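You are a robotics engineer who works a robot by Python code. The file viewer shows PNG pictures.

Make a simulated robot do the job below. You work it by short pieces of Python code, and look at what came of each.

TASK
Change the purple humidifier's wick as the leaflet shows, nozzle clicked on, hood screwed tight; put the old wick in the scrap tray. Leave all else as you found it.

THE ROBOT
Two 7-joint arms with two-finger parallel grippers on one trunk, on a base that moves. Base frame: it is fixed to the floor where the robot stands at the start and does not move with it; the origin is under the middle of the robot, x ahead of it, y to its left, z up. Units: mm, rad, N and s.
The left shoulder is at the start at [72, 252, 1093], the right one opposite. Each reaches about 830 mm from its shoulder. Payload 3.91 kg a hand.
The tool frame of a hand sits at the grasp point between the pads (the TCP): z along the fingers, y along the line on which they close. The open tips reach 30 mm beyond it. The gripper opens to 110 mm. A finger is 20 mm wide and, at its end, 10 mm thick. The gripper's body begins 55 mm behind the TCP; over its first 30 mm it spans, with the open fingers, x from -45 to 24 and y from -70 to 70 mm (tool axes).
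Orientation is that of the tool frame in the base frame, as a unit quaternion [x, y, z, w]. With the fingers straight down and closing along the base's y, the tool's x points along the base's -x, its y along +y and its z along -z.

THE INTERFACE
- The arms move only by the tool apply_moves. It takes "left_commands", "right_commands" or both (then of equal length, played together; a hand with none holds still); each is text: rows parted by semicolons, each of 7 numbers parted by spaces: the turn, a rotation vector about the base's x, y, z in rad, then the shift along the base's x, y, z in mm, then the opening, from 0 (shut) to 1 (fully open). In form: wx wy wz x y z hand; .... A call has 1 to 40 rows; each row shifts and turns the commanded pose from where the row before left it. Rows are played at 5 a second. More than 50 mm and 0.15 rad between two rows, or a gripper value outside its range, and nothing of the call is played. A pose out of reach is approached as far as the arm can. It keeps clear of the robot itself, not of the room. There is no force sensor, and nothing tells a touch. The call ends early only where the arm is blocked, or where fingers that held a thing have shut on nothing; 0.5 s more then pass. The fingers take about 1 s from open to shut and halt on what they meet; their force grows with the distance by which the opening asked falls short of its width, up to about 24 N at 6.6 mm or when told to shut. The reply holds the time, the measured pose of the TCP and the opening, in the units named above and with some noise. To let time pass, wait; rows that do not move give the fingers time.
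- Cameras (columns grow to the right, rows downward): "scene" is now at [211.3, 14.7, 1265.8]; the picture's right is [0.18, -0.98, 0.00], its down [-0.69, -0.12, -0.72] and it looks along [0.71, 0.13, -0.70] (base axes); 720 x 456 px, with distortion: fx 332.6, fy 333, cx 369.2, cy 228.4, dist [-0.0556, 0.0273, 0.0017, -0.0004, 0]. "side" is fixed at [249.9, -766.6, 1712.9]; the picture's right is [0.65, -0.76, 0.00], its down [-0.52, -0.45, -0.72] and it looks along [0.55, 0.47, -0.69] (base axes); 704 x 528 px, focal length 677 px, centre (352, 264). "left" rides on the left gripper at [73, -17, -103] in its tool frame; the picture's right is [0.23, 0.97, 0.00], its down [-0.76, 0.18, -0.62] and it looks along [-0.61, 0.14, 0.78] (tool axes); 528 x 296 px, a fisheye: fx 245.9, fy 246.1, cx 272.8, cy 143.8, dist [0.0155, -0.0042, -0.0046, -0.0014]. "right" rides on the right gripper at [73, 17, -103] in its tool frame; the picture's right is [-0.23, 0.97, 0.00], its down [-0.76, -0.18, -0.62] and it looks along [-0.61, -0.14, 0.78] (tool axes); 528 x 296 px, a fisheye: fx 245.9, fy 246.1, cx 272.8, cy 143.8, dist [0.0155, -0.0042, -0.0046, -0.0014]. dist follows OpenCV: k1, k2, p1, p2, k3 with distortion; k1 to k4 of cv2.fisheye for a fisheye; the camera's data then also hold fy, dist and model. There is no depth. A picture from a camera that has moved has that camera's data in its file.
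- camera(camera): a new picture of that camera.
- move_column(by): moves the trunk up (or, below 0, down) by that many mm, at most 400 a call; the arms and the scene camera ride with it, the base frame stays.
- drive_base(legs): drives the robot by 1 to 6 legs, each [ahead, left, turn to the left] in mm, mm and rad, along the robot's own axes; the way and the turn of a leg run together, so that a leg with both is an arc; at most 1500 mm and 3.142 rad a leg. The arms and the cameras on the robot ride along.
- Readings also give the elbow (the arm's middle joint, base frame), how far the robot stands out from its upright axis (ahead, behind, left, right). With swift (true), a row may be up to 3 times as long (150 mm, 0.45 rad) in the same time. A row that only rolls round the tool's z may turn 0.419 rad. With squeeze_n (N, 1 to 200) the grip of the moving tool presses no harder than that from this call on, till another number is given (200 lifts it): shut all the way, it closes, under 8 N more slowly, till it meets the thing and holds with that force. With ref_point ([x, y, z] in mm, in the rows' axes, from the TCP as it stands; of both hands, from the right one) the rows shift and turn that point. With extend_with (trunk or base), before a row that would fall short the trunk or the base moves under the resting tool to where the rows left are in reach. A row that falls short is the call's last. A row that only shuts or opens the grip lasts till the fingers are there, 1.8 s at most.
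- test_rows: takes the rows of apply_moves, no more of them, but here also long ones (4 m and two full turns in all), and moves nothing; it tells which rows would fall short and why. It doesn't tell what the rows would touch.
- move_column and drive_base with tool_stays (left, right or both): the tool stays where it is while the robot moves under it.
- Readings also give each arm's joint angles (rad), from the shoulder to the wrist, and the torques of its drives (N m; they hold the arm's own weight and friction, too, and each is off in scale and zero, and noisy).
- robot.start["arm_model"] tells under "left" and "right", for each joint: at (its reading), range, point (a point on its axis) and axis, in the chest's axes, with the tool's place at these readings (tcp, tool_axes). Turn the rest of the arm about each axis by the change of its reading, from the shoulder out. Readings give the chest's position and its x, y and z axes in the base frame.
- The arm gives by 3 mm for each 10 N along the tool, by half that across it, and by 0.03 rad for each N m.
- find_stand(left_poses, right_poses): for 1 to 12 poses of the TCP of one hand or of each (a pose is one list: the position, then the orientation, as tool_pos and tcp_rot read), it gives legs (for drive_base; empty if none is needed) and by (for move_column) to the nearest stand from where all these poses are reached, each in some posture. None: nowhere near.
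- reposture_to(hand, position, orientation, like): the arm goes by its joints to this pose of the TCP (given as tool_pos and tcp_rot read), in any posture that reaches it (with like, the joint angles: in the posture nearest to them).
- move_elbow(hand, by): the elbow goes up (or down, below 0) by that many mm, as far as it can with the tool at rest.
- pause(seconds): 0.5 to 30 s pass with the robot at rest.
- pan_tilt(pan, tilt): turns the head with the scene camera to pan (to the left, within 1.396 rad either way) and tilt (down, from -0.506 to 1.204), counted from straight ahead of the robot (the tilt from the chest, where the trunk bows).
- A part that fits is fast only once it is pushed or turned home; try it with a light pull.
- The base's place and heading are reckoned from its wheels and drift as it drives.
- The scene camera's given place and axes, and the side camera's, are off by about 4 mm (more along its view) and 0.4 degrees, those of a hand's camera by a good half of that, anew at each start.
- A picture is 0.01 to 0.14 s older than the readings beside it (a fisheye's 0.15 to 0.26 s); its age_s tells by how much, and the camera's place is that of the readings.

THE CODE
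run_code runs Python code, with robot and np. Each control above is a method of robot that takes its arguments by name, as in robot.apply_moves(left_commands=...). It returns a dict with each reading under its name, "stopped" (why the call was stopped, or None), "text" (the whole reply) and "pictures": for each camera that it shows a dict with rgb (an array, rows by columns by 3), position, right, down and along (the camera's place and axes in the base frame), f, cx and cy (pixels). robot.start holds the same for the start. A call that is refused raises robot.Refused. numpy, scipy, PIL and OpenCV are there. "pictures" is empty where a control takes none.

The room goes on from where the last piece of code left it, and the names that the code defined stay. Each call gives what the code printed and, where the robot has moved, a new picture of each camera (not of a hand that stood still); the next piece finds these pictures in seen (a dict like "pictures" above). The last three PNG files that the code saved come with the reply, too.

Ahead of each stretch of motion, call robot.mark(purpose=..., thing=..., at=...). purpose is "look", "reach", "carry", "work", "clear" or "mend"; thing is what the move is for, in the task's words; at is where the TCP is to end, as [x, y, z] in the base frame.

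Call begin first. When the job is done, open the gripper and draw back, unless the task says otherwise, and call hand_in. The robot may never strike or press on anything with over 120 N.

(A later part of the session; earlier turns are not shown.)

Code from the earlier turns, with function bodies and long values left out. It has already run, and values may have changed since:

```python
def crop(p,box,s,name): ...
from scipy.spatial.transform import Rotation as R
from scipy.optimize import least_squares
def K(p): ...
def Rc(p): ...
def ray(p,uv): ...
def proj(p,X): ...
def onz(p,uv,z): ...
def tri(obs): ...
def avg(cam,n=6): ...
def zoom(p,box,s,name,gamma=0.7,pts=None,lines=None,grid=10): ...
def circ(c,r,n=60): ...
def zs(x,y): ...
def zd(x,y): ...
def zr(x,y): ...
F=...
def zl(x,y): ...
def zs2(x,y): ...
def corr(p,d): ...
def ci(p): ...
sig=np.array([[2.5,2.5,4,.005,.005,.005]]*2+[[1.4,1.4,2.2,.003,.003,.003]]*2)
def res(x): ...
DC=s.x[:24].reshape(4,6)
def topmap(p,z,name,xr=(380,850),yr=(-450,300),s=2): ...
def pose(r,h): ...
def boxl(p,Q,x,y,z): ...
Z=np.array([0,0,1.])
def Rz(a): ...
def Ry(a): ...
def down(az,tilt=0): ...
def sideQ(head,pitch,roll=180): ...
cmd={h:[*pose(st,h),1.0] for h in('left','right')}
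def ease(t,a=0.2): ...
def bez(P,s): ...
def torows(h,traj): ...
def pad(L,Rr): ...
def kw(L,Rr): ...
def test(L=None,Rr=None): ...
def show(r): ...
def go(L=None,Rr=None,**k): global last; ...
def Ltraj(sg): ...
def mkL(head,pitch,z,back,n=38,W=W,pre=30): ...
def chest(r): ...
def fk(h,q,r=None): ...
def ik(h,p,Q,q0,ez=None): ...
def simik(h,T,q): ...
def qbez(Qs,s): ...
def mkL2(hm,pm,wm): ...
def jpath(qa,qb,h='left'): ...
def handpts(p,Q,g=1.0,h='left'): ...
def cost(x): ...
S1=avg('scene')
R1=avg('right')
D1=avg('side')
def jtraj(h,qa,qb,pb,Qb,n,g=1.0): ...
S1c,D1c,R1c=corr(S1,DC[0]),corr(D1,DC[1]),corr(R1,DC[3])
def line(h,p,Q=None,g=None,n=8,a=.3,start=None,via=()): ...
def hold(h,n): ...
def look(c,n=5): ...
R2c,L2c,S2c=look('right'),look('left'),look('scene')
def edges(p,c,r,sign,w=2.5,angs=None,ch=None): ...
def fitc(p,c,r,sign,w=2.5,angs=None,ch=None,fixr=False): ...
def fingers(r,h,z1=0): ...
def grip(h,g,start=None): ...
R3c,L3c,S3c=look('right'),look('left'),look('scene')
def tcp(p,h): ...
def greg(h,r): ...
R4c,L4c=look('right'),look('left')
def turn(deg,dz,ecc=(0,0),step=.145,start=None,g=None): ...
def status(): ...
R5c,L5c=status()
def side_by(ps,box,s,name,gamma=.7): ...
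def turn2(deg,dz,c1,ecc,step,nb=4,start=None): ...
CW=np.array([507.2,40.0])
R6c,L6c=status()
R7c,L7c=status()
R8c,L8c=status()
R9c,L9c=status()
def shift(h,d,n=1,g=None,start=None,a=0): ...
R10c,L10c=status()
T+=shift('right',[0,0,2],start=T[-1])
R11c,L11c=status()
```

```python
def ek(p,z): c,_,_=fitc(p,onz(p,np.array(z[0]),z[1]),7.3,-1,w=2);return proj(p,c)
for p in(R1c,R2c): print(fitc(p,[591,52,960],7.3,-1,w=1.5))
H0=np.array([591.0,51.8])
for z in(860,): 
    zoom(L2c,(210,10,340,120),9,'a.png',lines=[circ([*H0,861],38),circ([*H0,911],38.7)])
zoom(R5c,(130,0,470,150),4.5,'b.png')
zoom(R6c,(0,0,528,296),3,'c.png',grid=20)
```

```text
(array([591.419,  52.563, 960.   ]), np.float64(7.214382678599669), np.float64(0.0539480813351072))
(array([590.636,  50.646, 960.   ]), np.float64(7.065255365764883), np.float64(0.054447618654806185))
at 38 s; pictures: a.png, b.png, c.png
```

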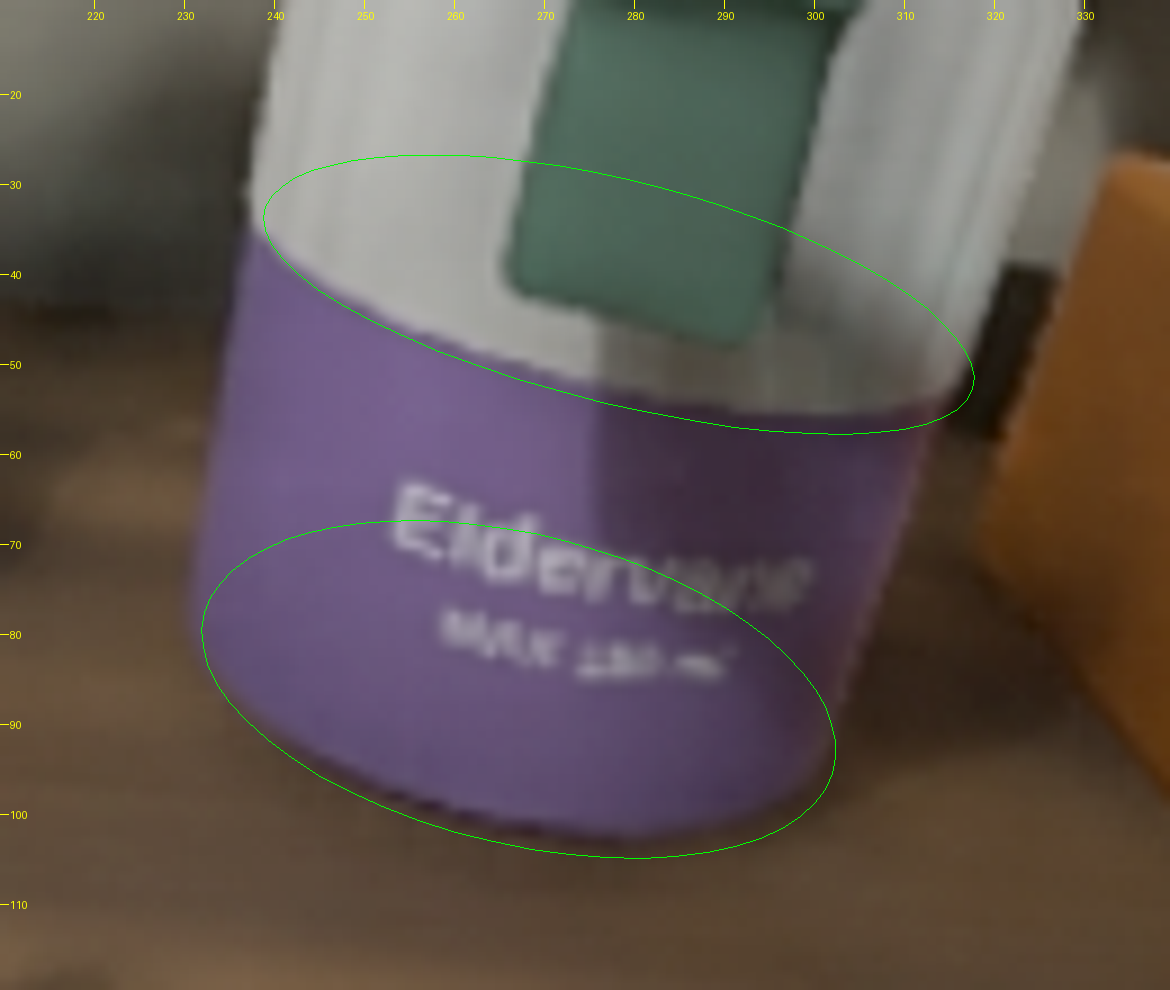

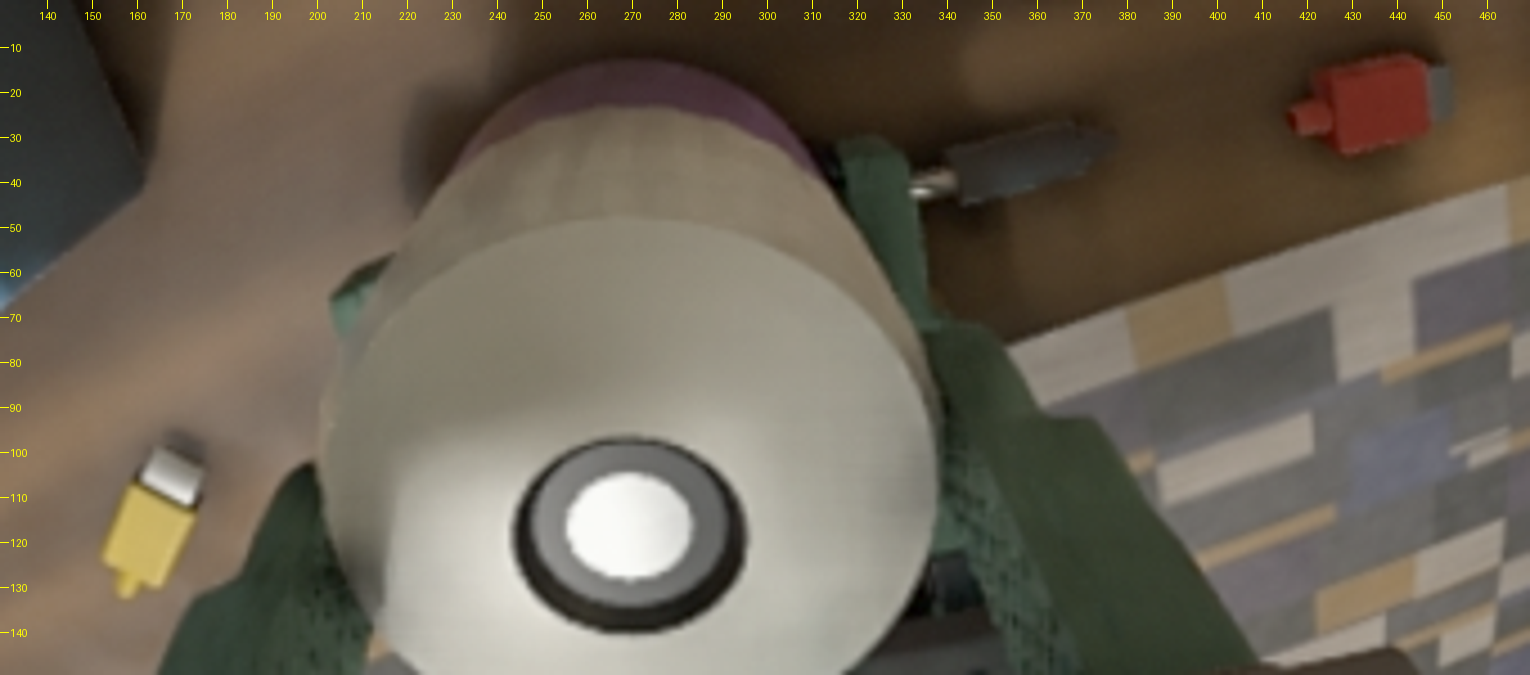

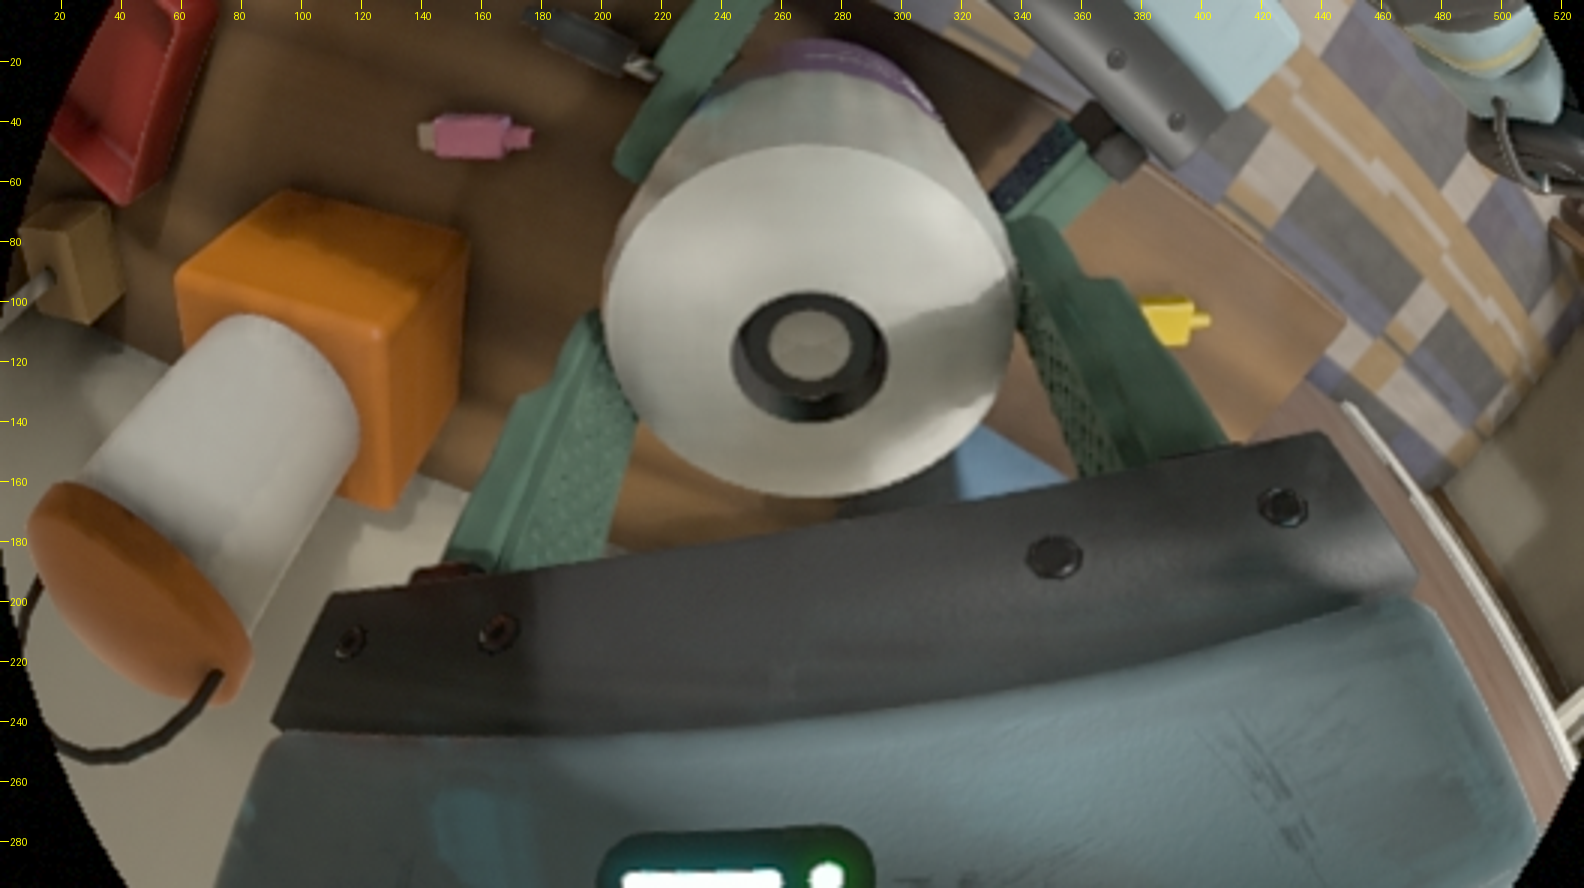

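```python
def zz(x0,y0,s): return lambda x,y: np.array([x0+x/s-.5,y0+y/s-.5])
G={k:[(ci(p),p,uv) for p,uv in v] for k,v in F.items()}
def add(k,i,p,uv): G.setdefault(k,[]).append((i,p.get('raw',p),np.array(uv,float)))
z5=zz(130,0,4.5);z3=zz(0,0,3);z6=zz(150,0,6)
for k,xy in dict(yelmid=(148,535),yeltip=(173,475),blktip=(932,186),redtip=(1438,92)).items(): add(k,3,R5c,z5(*xy))
for k,xy in dict(pinktip=(429,135),blktip=(640,68),lantern_bot_fr=(287,191),lantern_bot_fl=(468,238),lantern_top_fl=(377,332),lantern_top_fr=(176,273),tray_bl=(122,205),wickbase=(47,277),corner=(1346,321)).items(): add(k,3,R6c,z3(*xy))
for k,xy in dict(fanport=(405,155),yelmid=(300,369),wicktop=(1338,145),wickbase=(1293,245)).items(): add(k,2,L2c,z3(*xy))
for k,xy in dict(blktip=(1125,858),fan_fr=(147,148),lantern_top_fl=(1289,315),lantern_bot_fl=(1160,612)).items(): add(k,2,L2c,z6(*xy))
add('fanport',2,L3c,zz(100,0,4.5)(65,220));add('blktip',2,L3c,zz(100,0,4.5)(1143,708))
for p,pc in((R1,R1c),(R2c,R2c)): add('nozzle',3,p,proj(pc,fitc(pc,[591,52,960],7.3,-1,w=1.5)[0]))
for p in(R7c,R8c,R9c): add('nozzleW',3,p,proj(p,fitc(p,[506.5,38.6,960],7.3,-1,w=1.5)[0]))
names=list(G)
def res(x):
    d=x[:24].reshape(4,6); X=x[24:].reshape(-1,3);r=[(d/sig).ravel()];cache={}
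    for j,k in enumerate(names):
        for i,p,uv in G[k]:
            if id(p) not in cache: cache[id(p)]=corr(p,d[i])
            r.append((proj(cache[id(p)],X[j])-uv)/(0.25 if k[:4] in('nozz','fanp') else 0.7))
    return np.concatenate(r)
x0=np.r_[DC.ravel(),np.concatenate([tri([(p,uv) for i,p,uv in G[k]])[0] for k in names])]
s=least_squares(res,x0,x_scale=np.r_[sig.ravel(),np.ones(3*len(names))],loss='soft_l1',f_scale=2)
DC2=s.x[:24].reshape(4,6);print(DC2,np.std(s.fun[24:]));XX=dict(zip(names,s.x[24:].reshape(-1,3)))
for k in names: print(k,XX[k].round(1),[np.round(proj(corr(p,DC2[i]),XX[k])-uv,1).tolist() for i,p,uv in G[k]])
```

```text
[[ 0.582  1.799 -3.525 -0.    -0.005  0.002]
 [ 0.204  0.809 -0.541 -0.001  0.    -0.013]
 [-0.078  1.702  0.66   0.    -0.006  0.001]
 [ 2.673 -0.977 -2.147 -0.006 -0.012  0.023]] 2.7492543156819207
nozzle [591.1  51.6 956.9] [[0.5, 2.5], [-0.1, 0.5], [-0.5, -2.7], [0.0, -0.1], [-0.3, 1.4]]
wicktop [ 723.3 -202.9  951.3] [[-0.9, -0.2], [0.4, 0.7], [0.5, -0.3], [1.1, -0.6]]
wickbase [ 722.5 -203.6  885.1] [[-0.1, -1.3], [0.1, -0.3], [0.5, -0.3], [-0.6, -11.0], [-1.2, -0.4]]
lantern_bot_fr [ 630.8 -103.4  857. ] [[-0.8, -0.4], [0.5, -0.3], [1.5, 0.7], [-0.2, -5.2]]
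lantern_bot_fl [601.7 -33.3 856.2] [[0.2, 0.3], [-0.1, -1.3], [0.4, 0.4], [-0.8, -3.1], [-1.7, -0.2]]
lantern_top_fl [600.9 -34.2 919.9] [[-0.1, 0.5], [0.3, -1.2], [2.0, 1.3], [-0.3, -3.5], [-0.4, -0.2]]
lantern_top_fr [ 630.6 -103.7  919.9] [[-0.4, -0.1], [0.4, -0.7], [2.5, 1.9], [-0.0, -5.9]]
pinktip [577.2 -62.1 860.1] [[0.1, -0.1], [0.4, -0.5], [0.8, 2.0], [0.3, 0.3], [0.5, -2.3]]
redtip [ 536.2 -135.8  863.7] [[1.2, 0.0], [-1.5, 0.3], [0.1, 2.1], [-0.8, -0.2], [-1.3, -0.4]]
tray_bl [ 663.6 -164.6  879.9] [[0.4, -0.7], [0.3, -0.6], [2.3, 1.4], [0.3, -0.3], [0.5, -8.6]]
tray_fl [ 582.8 -162.4  878.1] [[-0.3, 0.4], [-0.2, 0.5], [0.3, 0.8], [-0.4, 0.2]]
yeltip [480.5 150.6 861.6] [[-0.2, -0.3], [-0.7, -0.2], [0.6, 0.6], [0.4, 0.2]]
yelmid [467.3 163.3 864.9] [[-0.6, -1.4], [0.0, -0.6], [-0.3, 1.5], [-0.6, 1.2], [0.9, 1.5]]
blktip [517.4 -18.8 862. ] [[0.5, -0.1], [-0.8, 1.8], [-0.8, -0.3], [-1.6, -0.2], [1.5, 0.4], [0.6, 0.5], [0.3, -0.1]]
fanport [536.3 172.5 892.2] [[-0.0, -0.2], [-0.4, -1.2], [0.1, 0.5], [0.4, 0.2], [-0.3, -0.2]]
fanhub [559.1 175.3 986. ] [[-0.2, -0.2], [-0.5, -1.1], [-0.2, 0.9]]
fan_fr [544.1 136.2 919.9] [[-1.1, 0.1], [-0.3, -0.3], [0.7, -0.2], [0.9, -0.3]]
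fan_fl [535.9 212.4 918.3] [[-0.2, -0.3], [-0.6, -1.9], [-0.1, 1.1]]
corner [396.2 226.7 864.3] [[-0.5, 0.5], [-1.3, -3.2], [-0.8, 10.3]]
nozzleW [506.4  38.5 956.9] [[0.7, 0.5], [0.1, 0.1], [-0.1, -1.0]]
at 38 s; pictures: none, as the robot has not moved
```

```python
zoom(R11c,(0,0,528,296),3,'a.png',grid=20)
zoom(R4c,(0,0,528,296),3,'b.png',grid=20)
zoom(L9c,(0,0,528,296),3,'c.png',grid=20)
print([robot.camera(camera='right')['pictures']['right']['age_s'] for i in range(5)])
```

```text
[0.224, 0.224, 0.224, 0.224, 0.224]
at 38 s; pictures: a.png, b.png, c.png
```

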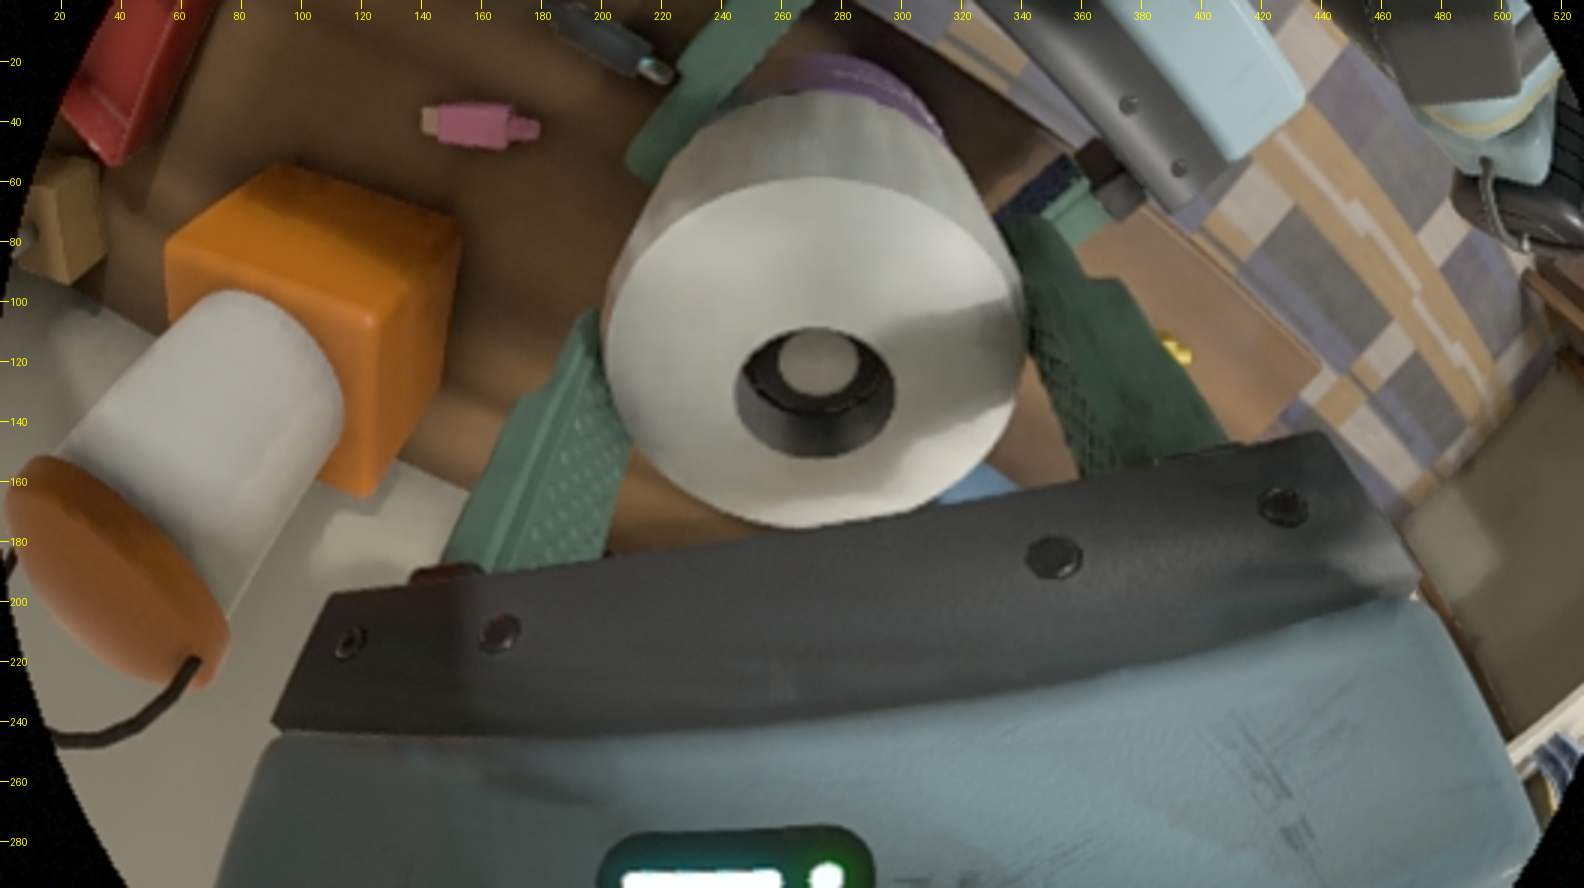

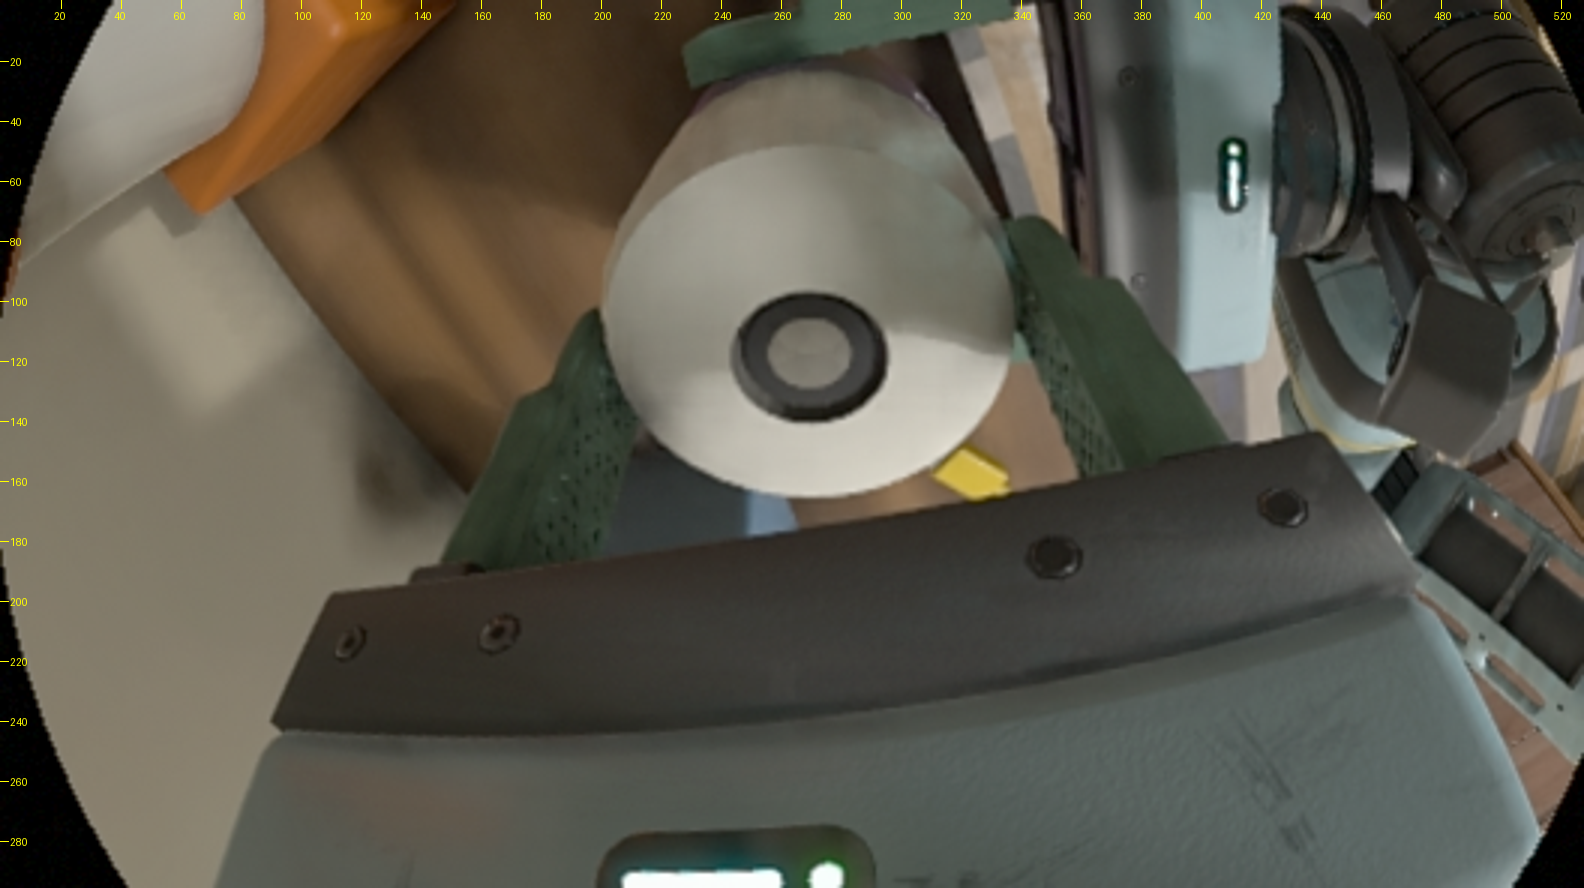

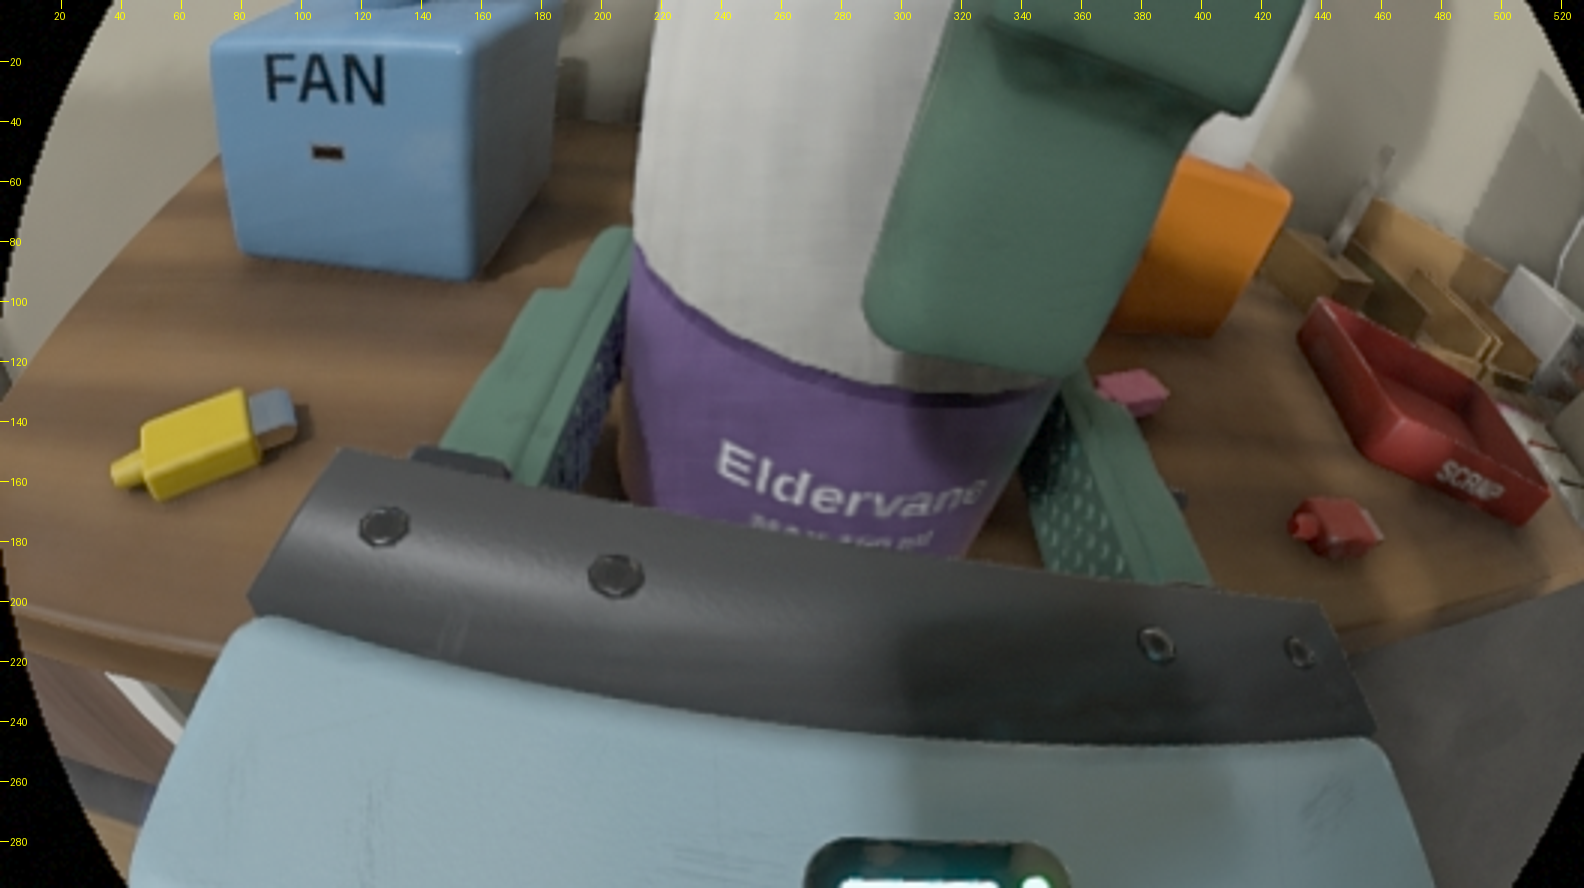

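```python
stale=[id(p['raw']) for p in(R5c,R6c,R2c,R7c,L3c)]
for k in G: G[k]=[o for o in G[k] if id(o[1]) not in stale]
for k,xy in dict(pinktip=(430,120),blktip=(654,69),lantern_bot_fr=(280,165),lantern_bot_fl=(462,225),lantern_top_fl=(369,320),lantern_top_fr=(167,243),tray_bl=(112,165),corner=(1322,370)).items(): add(k,3,R11c,z3(*xy))
for k,xy in dict(fanport=(327,152),yelmid=(198,425),yeltip=(272,411),wicktop=(1387,150),wickbase=(1335,251),fan_fr=(460,48),tray_bl=(1322,297)).items(): add(k,2,L9c,z3(*xy))
add('yelmid',3,R4c,z3(974,474))
names=list(G)
SC=[(2,L9c['raw'],tcp(L9c,'left'),j,z3(*xy)) for j,xy in enumerate([(384,526),(615,575),(1156,645),(1298,651)])]
SC+=[(3,R4c['raw'],tcp(R4c,'right'),j,z3(*xy)) for j,xy in enumerate([(349,642),(498,633),(1054,556),(1282,507)])]
SC+=[(3,R4c['raw'],tcp(L4c,'left'),j,z3(*xy)) for j,xy in [(2,(1128,77)),(1,(1139,282))]]
SC+=[(3,R11c['raw'],tcp(L11c,'left'),j,z3(*xy)) for j,xy in [(1,(1128,104)),(0,(1179,168))]]
def scr(x):
    d=x[:24].reshape(4,6);sx,sz,y1,y2=x[-4:];S=np.array([[sx,y,sz] for y in(-y1,-y2,y2,y1)])
    return np.array([proj(corr(p,d[i]),P_+Q_.apply(S[j]))-uv for i,p,(P_,Q_),j,uv in SC])
def res2(x): return np.r_[res(x[:-4]),scr(x).ravel()/.5,(x[-4]-24)/.5]
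x0=np.r_[DC.ravel(),np.concatenate([XX[k] for k in names]),24,-62,48,26]
s=least_squares(res2,x0,x_scale=np.r_[sig.ravel(),np.ones(3*len(names)+4)],loss='soft_l1',f_scale=2)
DC2=s.x[:24].reshape(4,6);print(DC2,np.std(s.fun[24:]),s.x[-4:]);print(scr(s.x).round(1).tolist());XX=dict(zip(names,s.x[24:-4].reshape(-1,3)))
for k in names: print(k,XX[k].round(1),[np.round(proj(corr(p,DC2[i]),XX[k])-uv,1).tolist() for i,p,uv in G[k]])
```

```text
[[-3.016  1.192  0.082 -0.002  0.    -0.002]
 [ 0.239  0.912 -1.045 -0.002 -0.001 -0.002]
 [-2.352  0.77   2.903  0.001 -0.002 -0.   ]
 [ 0.237  1.969  4.203 -0.004  0.006  0.002]] 0.8673986090958951 [ 23.891 -63.81   44.82   24.646]
[[0.2, -0.1], [-0.0, -0.1], [-0.2, -0.1], [-0.2, 0.5], [-0.4, 0.5], [-0.7, 0.1], [-0.4, 0.0], [-0.1, -0.2], [0.3, -0.4], [0.1, -1.9], [-0.0, 1.4], [-0.4, 0.7]]
nozzle [591.8  54.4 960.4] [[-0.2, -0.3], [-0.1, -0.0], [0.2, 0.0], [0.0, -0.3]]
wicktop [ 722.4 -200.9  951. ] [[-0.6, 0.5], [0.5, 0.8], [0.1, -0.1], [1.6, 0.1], [-0.6, -1.9]]
wickbase [ 719.5 -201.9  886.7] [[0.6, -0.6], [-0.3, -0.3], [-0.6, -0.4], [0.2, 0.1], [-1.2, 0.4]]
lantern_bot_fr [ 627.6 -101.8  860.5] [[-0.2, -0.3], [-0.0, -0.0], [-0.6, -0.4], [0.0, 0.1]]
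lantern_bot_fl [599.8 -32.2 858.4] [[0.5, 0.3], [0.2, -0.3], [-0.6, -0.2], [-0.1, -0.3], [0.5, 0.1]]
lantern_top_fl [600.1 -33.  920.5] [[0.4, 0.6], [0.9, 0.1], [0.9, 0.9], [1.1, -0.2], [1.3, 0.0]]
lantern_top_fr [ 627.6 -102.3  921.7] [[0.4, 0.5], [-0.2, 0.3], [0.2, 0.6], [0.1, 0.3]]
pinktip [574.3 -60.5 863.4] [[0.3, 0.1], [0.0, 0.2], [0.0, 0.6], [-0.5, 0.1], [0.6, 0.2]]
redtip [ 536.9 -132.4  863.7] [[-0.0, -0.0], [0.0, 0.2], [0.2, -0.1], [-0.2, 0.2]]
tray_bl [ 660.7 -162.7  881.7] [[1.0, -0.0], [-0.1, -0.3], [-0.8, -0.1], [-0.7, -0.5], [1.0, -0.2], [-0.9, -1.2]]
tray_fl [ 582.3 -158.9  880.2] [[-0.9, 0.1], [0.2, -0.3], [-0.9, -0.9], [-0.6, 0.8]]
yeltip [478.  149.4 862.7] [[0.0, 0.7], [0.0, 0.0], [0.4, -0.4], [0.2, -0.4]]
yelmid [464.9 160.8 866.7] [[0.4, -0.5], [0.6, -0.1], [-1.2, 0.5], [0.4, 3.1], [-1.4, -0.5], [-0.7, -0.0]]
blktip [517.  -16.5 862.8] [[-0.2, -0.0], [0.2, 0.5], [-0.2, -0.1], [0.9, 0.8], [0.4, 1.0]]
fanport [534.3 171.7 893. ] [[0.1, 0.1], [-0.2, -0.0], [0.1, 0.1], [-0.1, 0.1], [0.0, -0.1]]
fanhub [555.4 174.5 986.9] [[-0.1, 0.1], [-0.1, -0.2], [-0.1, 0.3]]
fan_fr [542.1 136.  920.2] [[-0.9, 0.6], [-0.1, 0.3], [0.9, -0.6], [0.8, -0.5], [0.1, 0.1]]
fan_fl [532.8 210.9 919.6] [[-0.2, -0.0], [-0.2, -0.5], [-0.2, 0.5]]
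corner [401.8 229.9 856.4] [[0.1, -0.4], [0.3, -0.3], [-0.0, -0.2]]
nozzleW [506.5  39.  962.7] [[0.3, -0.0], [0.3, 0.0]]
at 38 s; pictures: none, as the robot has not moved
```

```python
DC=DC2.copy()
S1c,D1c=corr(S1,DC[0]),corr(D1,DC[1])
fr,fl=XX['lantern_top_fr'],XX['lantern_top_fl'];d=(fl-fr);LC=(fr+fl)/2+np.array([d[1],-d[0],0])/2;print(LC)
t=np.linspace(0,2*np.pi,60);fd=XX['fan_fl']-XX['fan_fr'];fd[2]=0;fd/=np.linalg.norm(fd);fn=np.array([fd[1],-fd[0],0])
FAN=[XX['fanhub']+k*fn+41*(np.outer(np.cos(t),fd)+np.outer(np.sin(t),Z)) for k in(0,30)]
LAN=[circ([*LC[:2],z],34) for z in(1000,1010)]
zoom(S1c,(260,110,520,270),5.5,'a.png',lines=FAN+LAN)
zoom(D1c,(60,210,240,340),6,'b.png',lines=FAN+LAN)
HP=np.array([599,53,909.5])
B=HP+down(240).apply([[x,y,z] for x in np.linspace(-24,24,5) for y in np.linspace(-63,63,15) for z in np.linspace(-115,-55,7)])
for O in(FAN,LAN): print(np.linalg.norm(B[:,None,:2]-np.vstack(O)[None,:,:2],axis=2).min())
```

```text
[648.479 -53.843 921.061]
28.873455955947474
20.997228661084478
at 38 s; pictures: a.png, b.png
```

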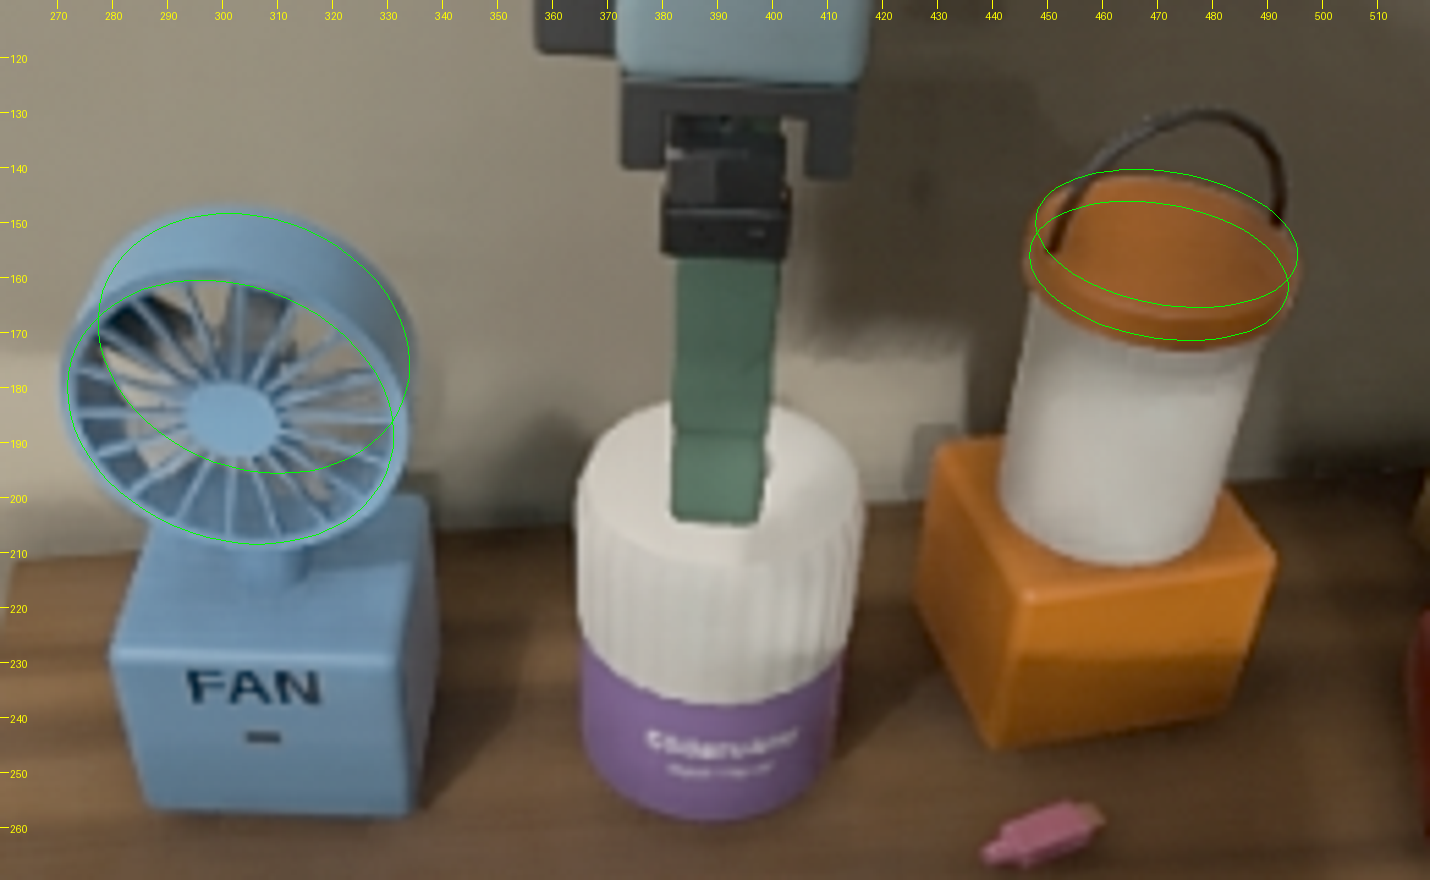

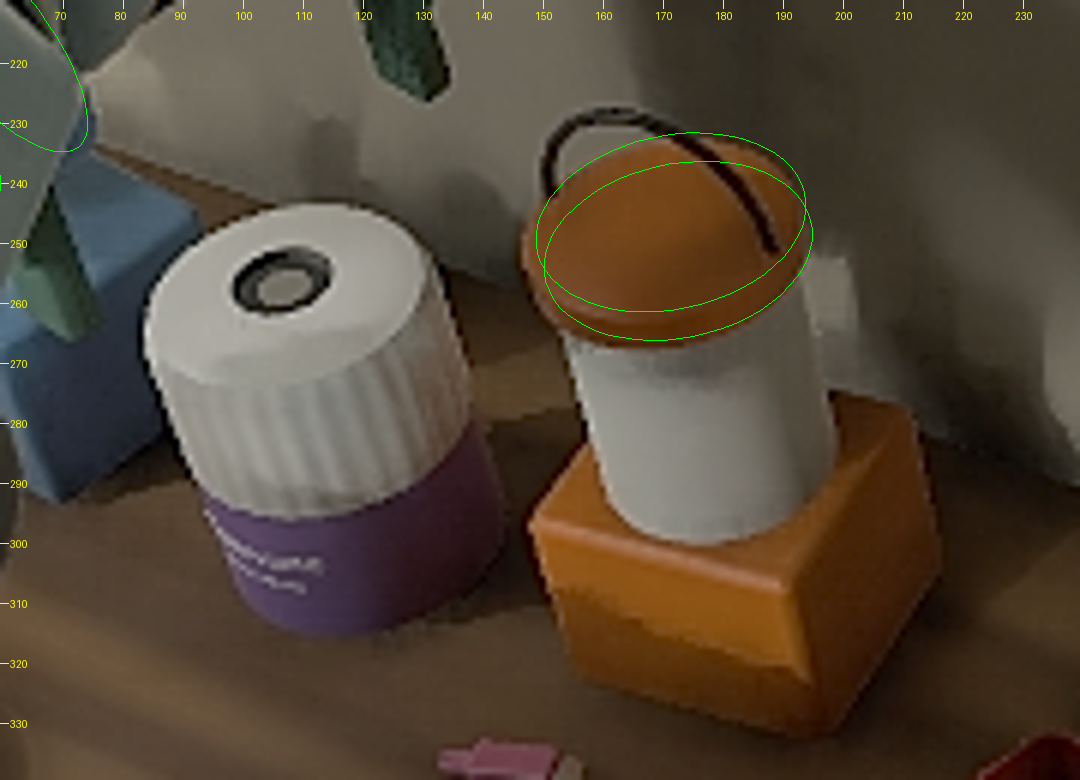

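```python
def route(h,pts,Q=None,g=None,rr=25,vmax=30,acc=8,vend=None,start=None,rot=(0,1),gr=(0,1),Qf=None,wmax=.14):
    p0,Q0,g0=start or cmd[h];P=[np.array(p0,float)]+[np.array(p,float) for p in pts]
    D=[P[0]]
    for i in range(1,len(P)-1):
        a,b,c=P[i-1:i+2];la,lc=np.linalg.norm(a-b),np.linalg.norm(c-b);r_=rr[i-1] if np.ndim(rr) else rr
        A=b+(a-b)/la*min(r_,la*(1 if i==1 else .5));C=b+(c-b)/lc*min(r_,lc*(1 if i==len(P)-2 else .5))
        D+=[bez([A,b,C],s) for s in np.linspace(0,1,15)]
    D=np.array(D+[P[-1]]);S=np.r_[0,np.cumsum(np.linalg.norm(np.diff(D,axis=0),axis=1)+1e-9)];Lt=S[-1]
    Q=Q0 if Q is None else Q;g=g0 if g is None else g;w=(Q*Q0.inv()).as_rotvec()
    Qf=Qf or (lambda s:R.from_rotvec(w*s)*Q0)
    v=min(vmax,np.sqrt(acc*Lt));n=int(np.ceil(Lt/v+v/acc));a=min(.5,(v/acc)/n)
    while True:
        T=[]
        for i in range(1,n+1):
            s=ease(i/n,a);p=np.array([np.interp(s*Lt,S,D[:,k]) for k in range(3)])
            T.append((p,Qf(ease((s-rot[0])/(rot[1]-rot[0]),.12)),g0+(g-g0)*np.clip((s-gr[0])/(gr[1]-gr[0]),0,1)))
        Qs=[Q0]+[t[1] for t in T]
        if max((b*a_.inv()).magnitude() for a_,b in zip(Qs[:-1],Qs[1:]))<=wmax: return T
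        n+=1
def settle(T,k=1): return T+[T[-1]]*k
for y in(48,51,54):
    HP=np.array([600,y,909.5])
    B=HP+down(220).apply([[x,y,z] for x in np.linspace(-24,24,5) for y in np.linspace(-63,63,15) for z in np.linspace(-115,-55,7)])
    print(y,[np.linalg.norm(B[:,None,:2]-np.vstack(O)[None,:,:2],axis=2).min() for O in(FAN,LAN)])
HP=np.array([600,50.5,909.5]);HOOD_OFF=[x for x in cmd['right']]
p0=cmd['right'][0]
T=route('right',[[*p0[:2],1028],[*HP[:2],1028],HP],Q=down(220),rr=[20,28],vmax=25,acc=5,rot=(.05,.45))
r=test(None,T)
if 'every row is in reach' in r['text']:
    robot.mark(purpose='carry',thing='hood',at=HP.round().tolist())
    r=go(None,settle(T));R12c,L12c=status()
```

```text
48 [np.float64(28.225898242347213), np.float64(12.511848020214392)]
51 [np.float64(25.933660626638535), np.float64(14.884154413554203)]
54 [np.float64(23.38849108277972), np.float64(17.45078119546822)]
every row is in reach
left [496.2  39.  891.2] err [ 0.972 -0.953  0.293] rot [0.002 0.003 0.001] open 75.1 
   q [0.873, 0.168, -1.047, 2.061, -0.962, -1.393, -2.082] tq [9.37, -3.92, 3.84, 6.4, -1.13, 0.54, -0.03]
right [600.   50.6 911.2] err [0.  0.1 1.7] rot [-0.001  0.002 -0.002] open 76.7 
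   q [2.124, -0.115, -1.593, 0.845, -1.534, 1.567, -2.882] tq [21.66, -0.32, 8.35, -0.24, 0.17, 0.11, 0.03]
t 41.6 stopped None chest [54.7, 0.6, 1102.8]
R true [599.913  49.32  910.792] -cmd [-0.087 -1.18   1.292] [0.001 0.002 0.   ] | L true [495.305  39.234 888.784] [-0.     0.002  0.002]
resid [ 0.025 -0.559  1.209  0.041 -0.057  0.273  0.03 ]
at 42 s; pictures: scene, right, side
```

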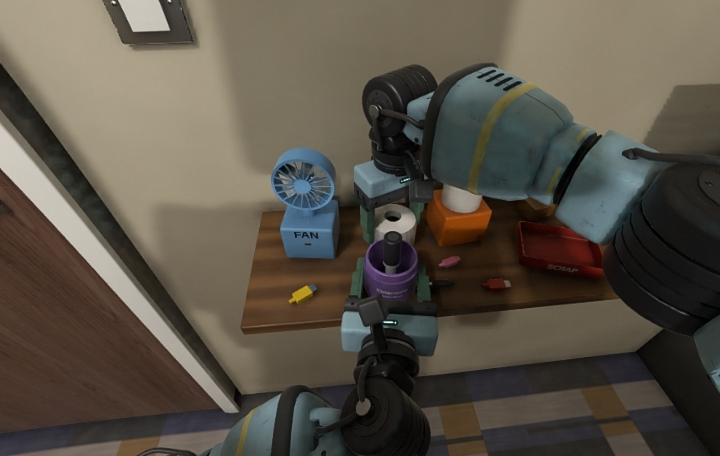

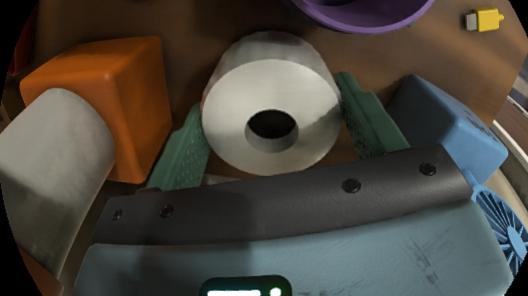

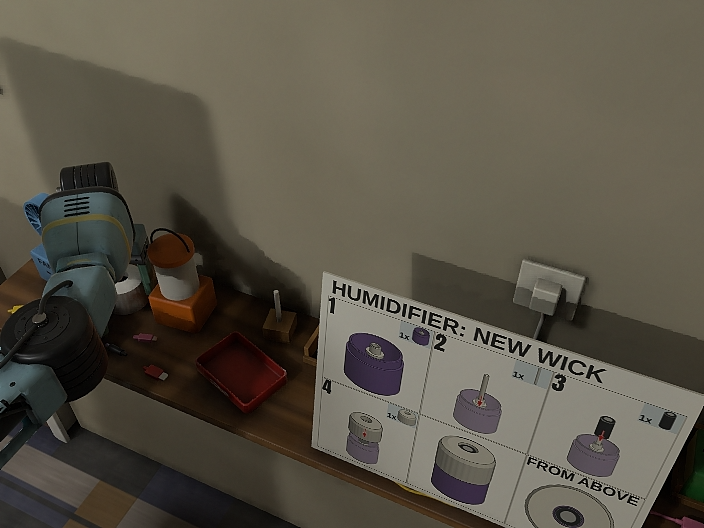

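```python
L12c=look('left',8);S12c=look('scene')
C0=np.array([508.6,39.6])
Ls=[circ([*C0,961.5],11),circ([*C0,924],11),circ([*C0,920],35.5),circ([*C0,910],38)]
zoom(L12c,(190,0,410,170),6.5,'a.png',gamma=.55)
zoom(L12c,(190,0,410,170),6.5,'b.png',lines=Ls,gamma=.55)
zoom(S12c,(340,190,450,310),9,'c.png',lines=Ls+[circ([600,49.3,860],38.7)],gamma=.55)
```

```text
at 42 s; pictures: a.png, b.png, c.png
```

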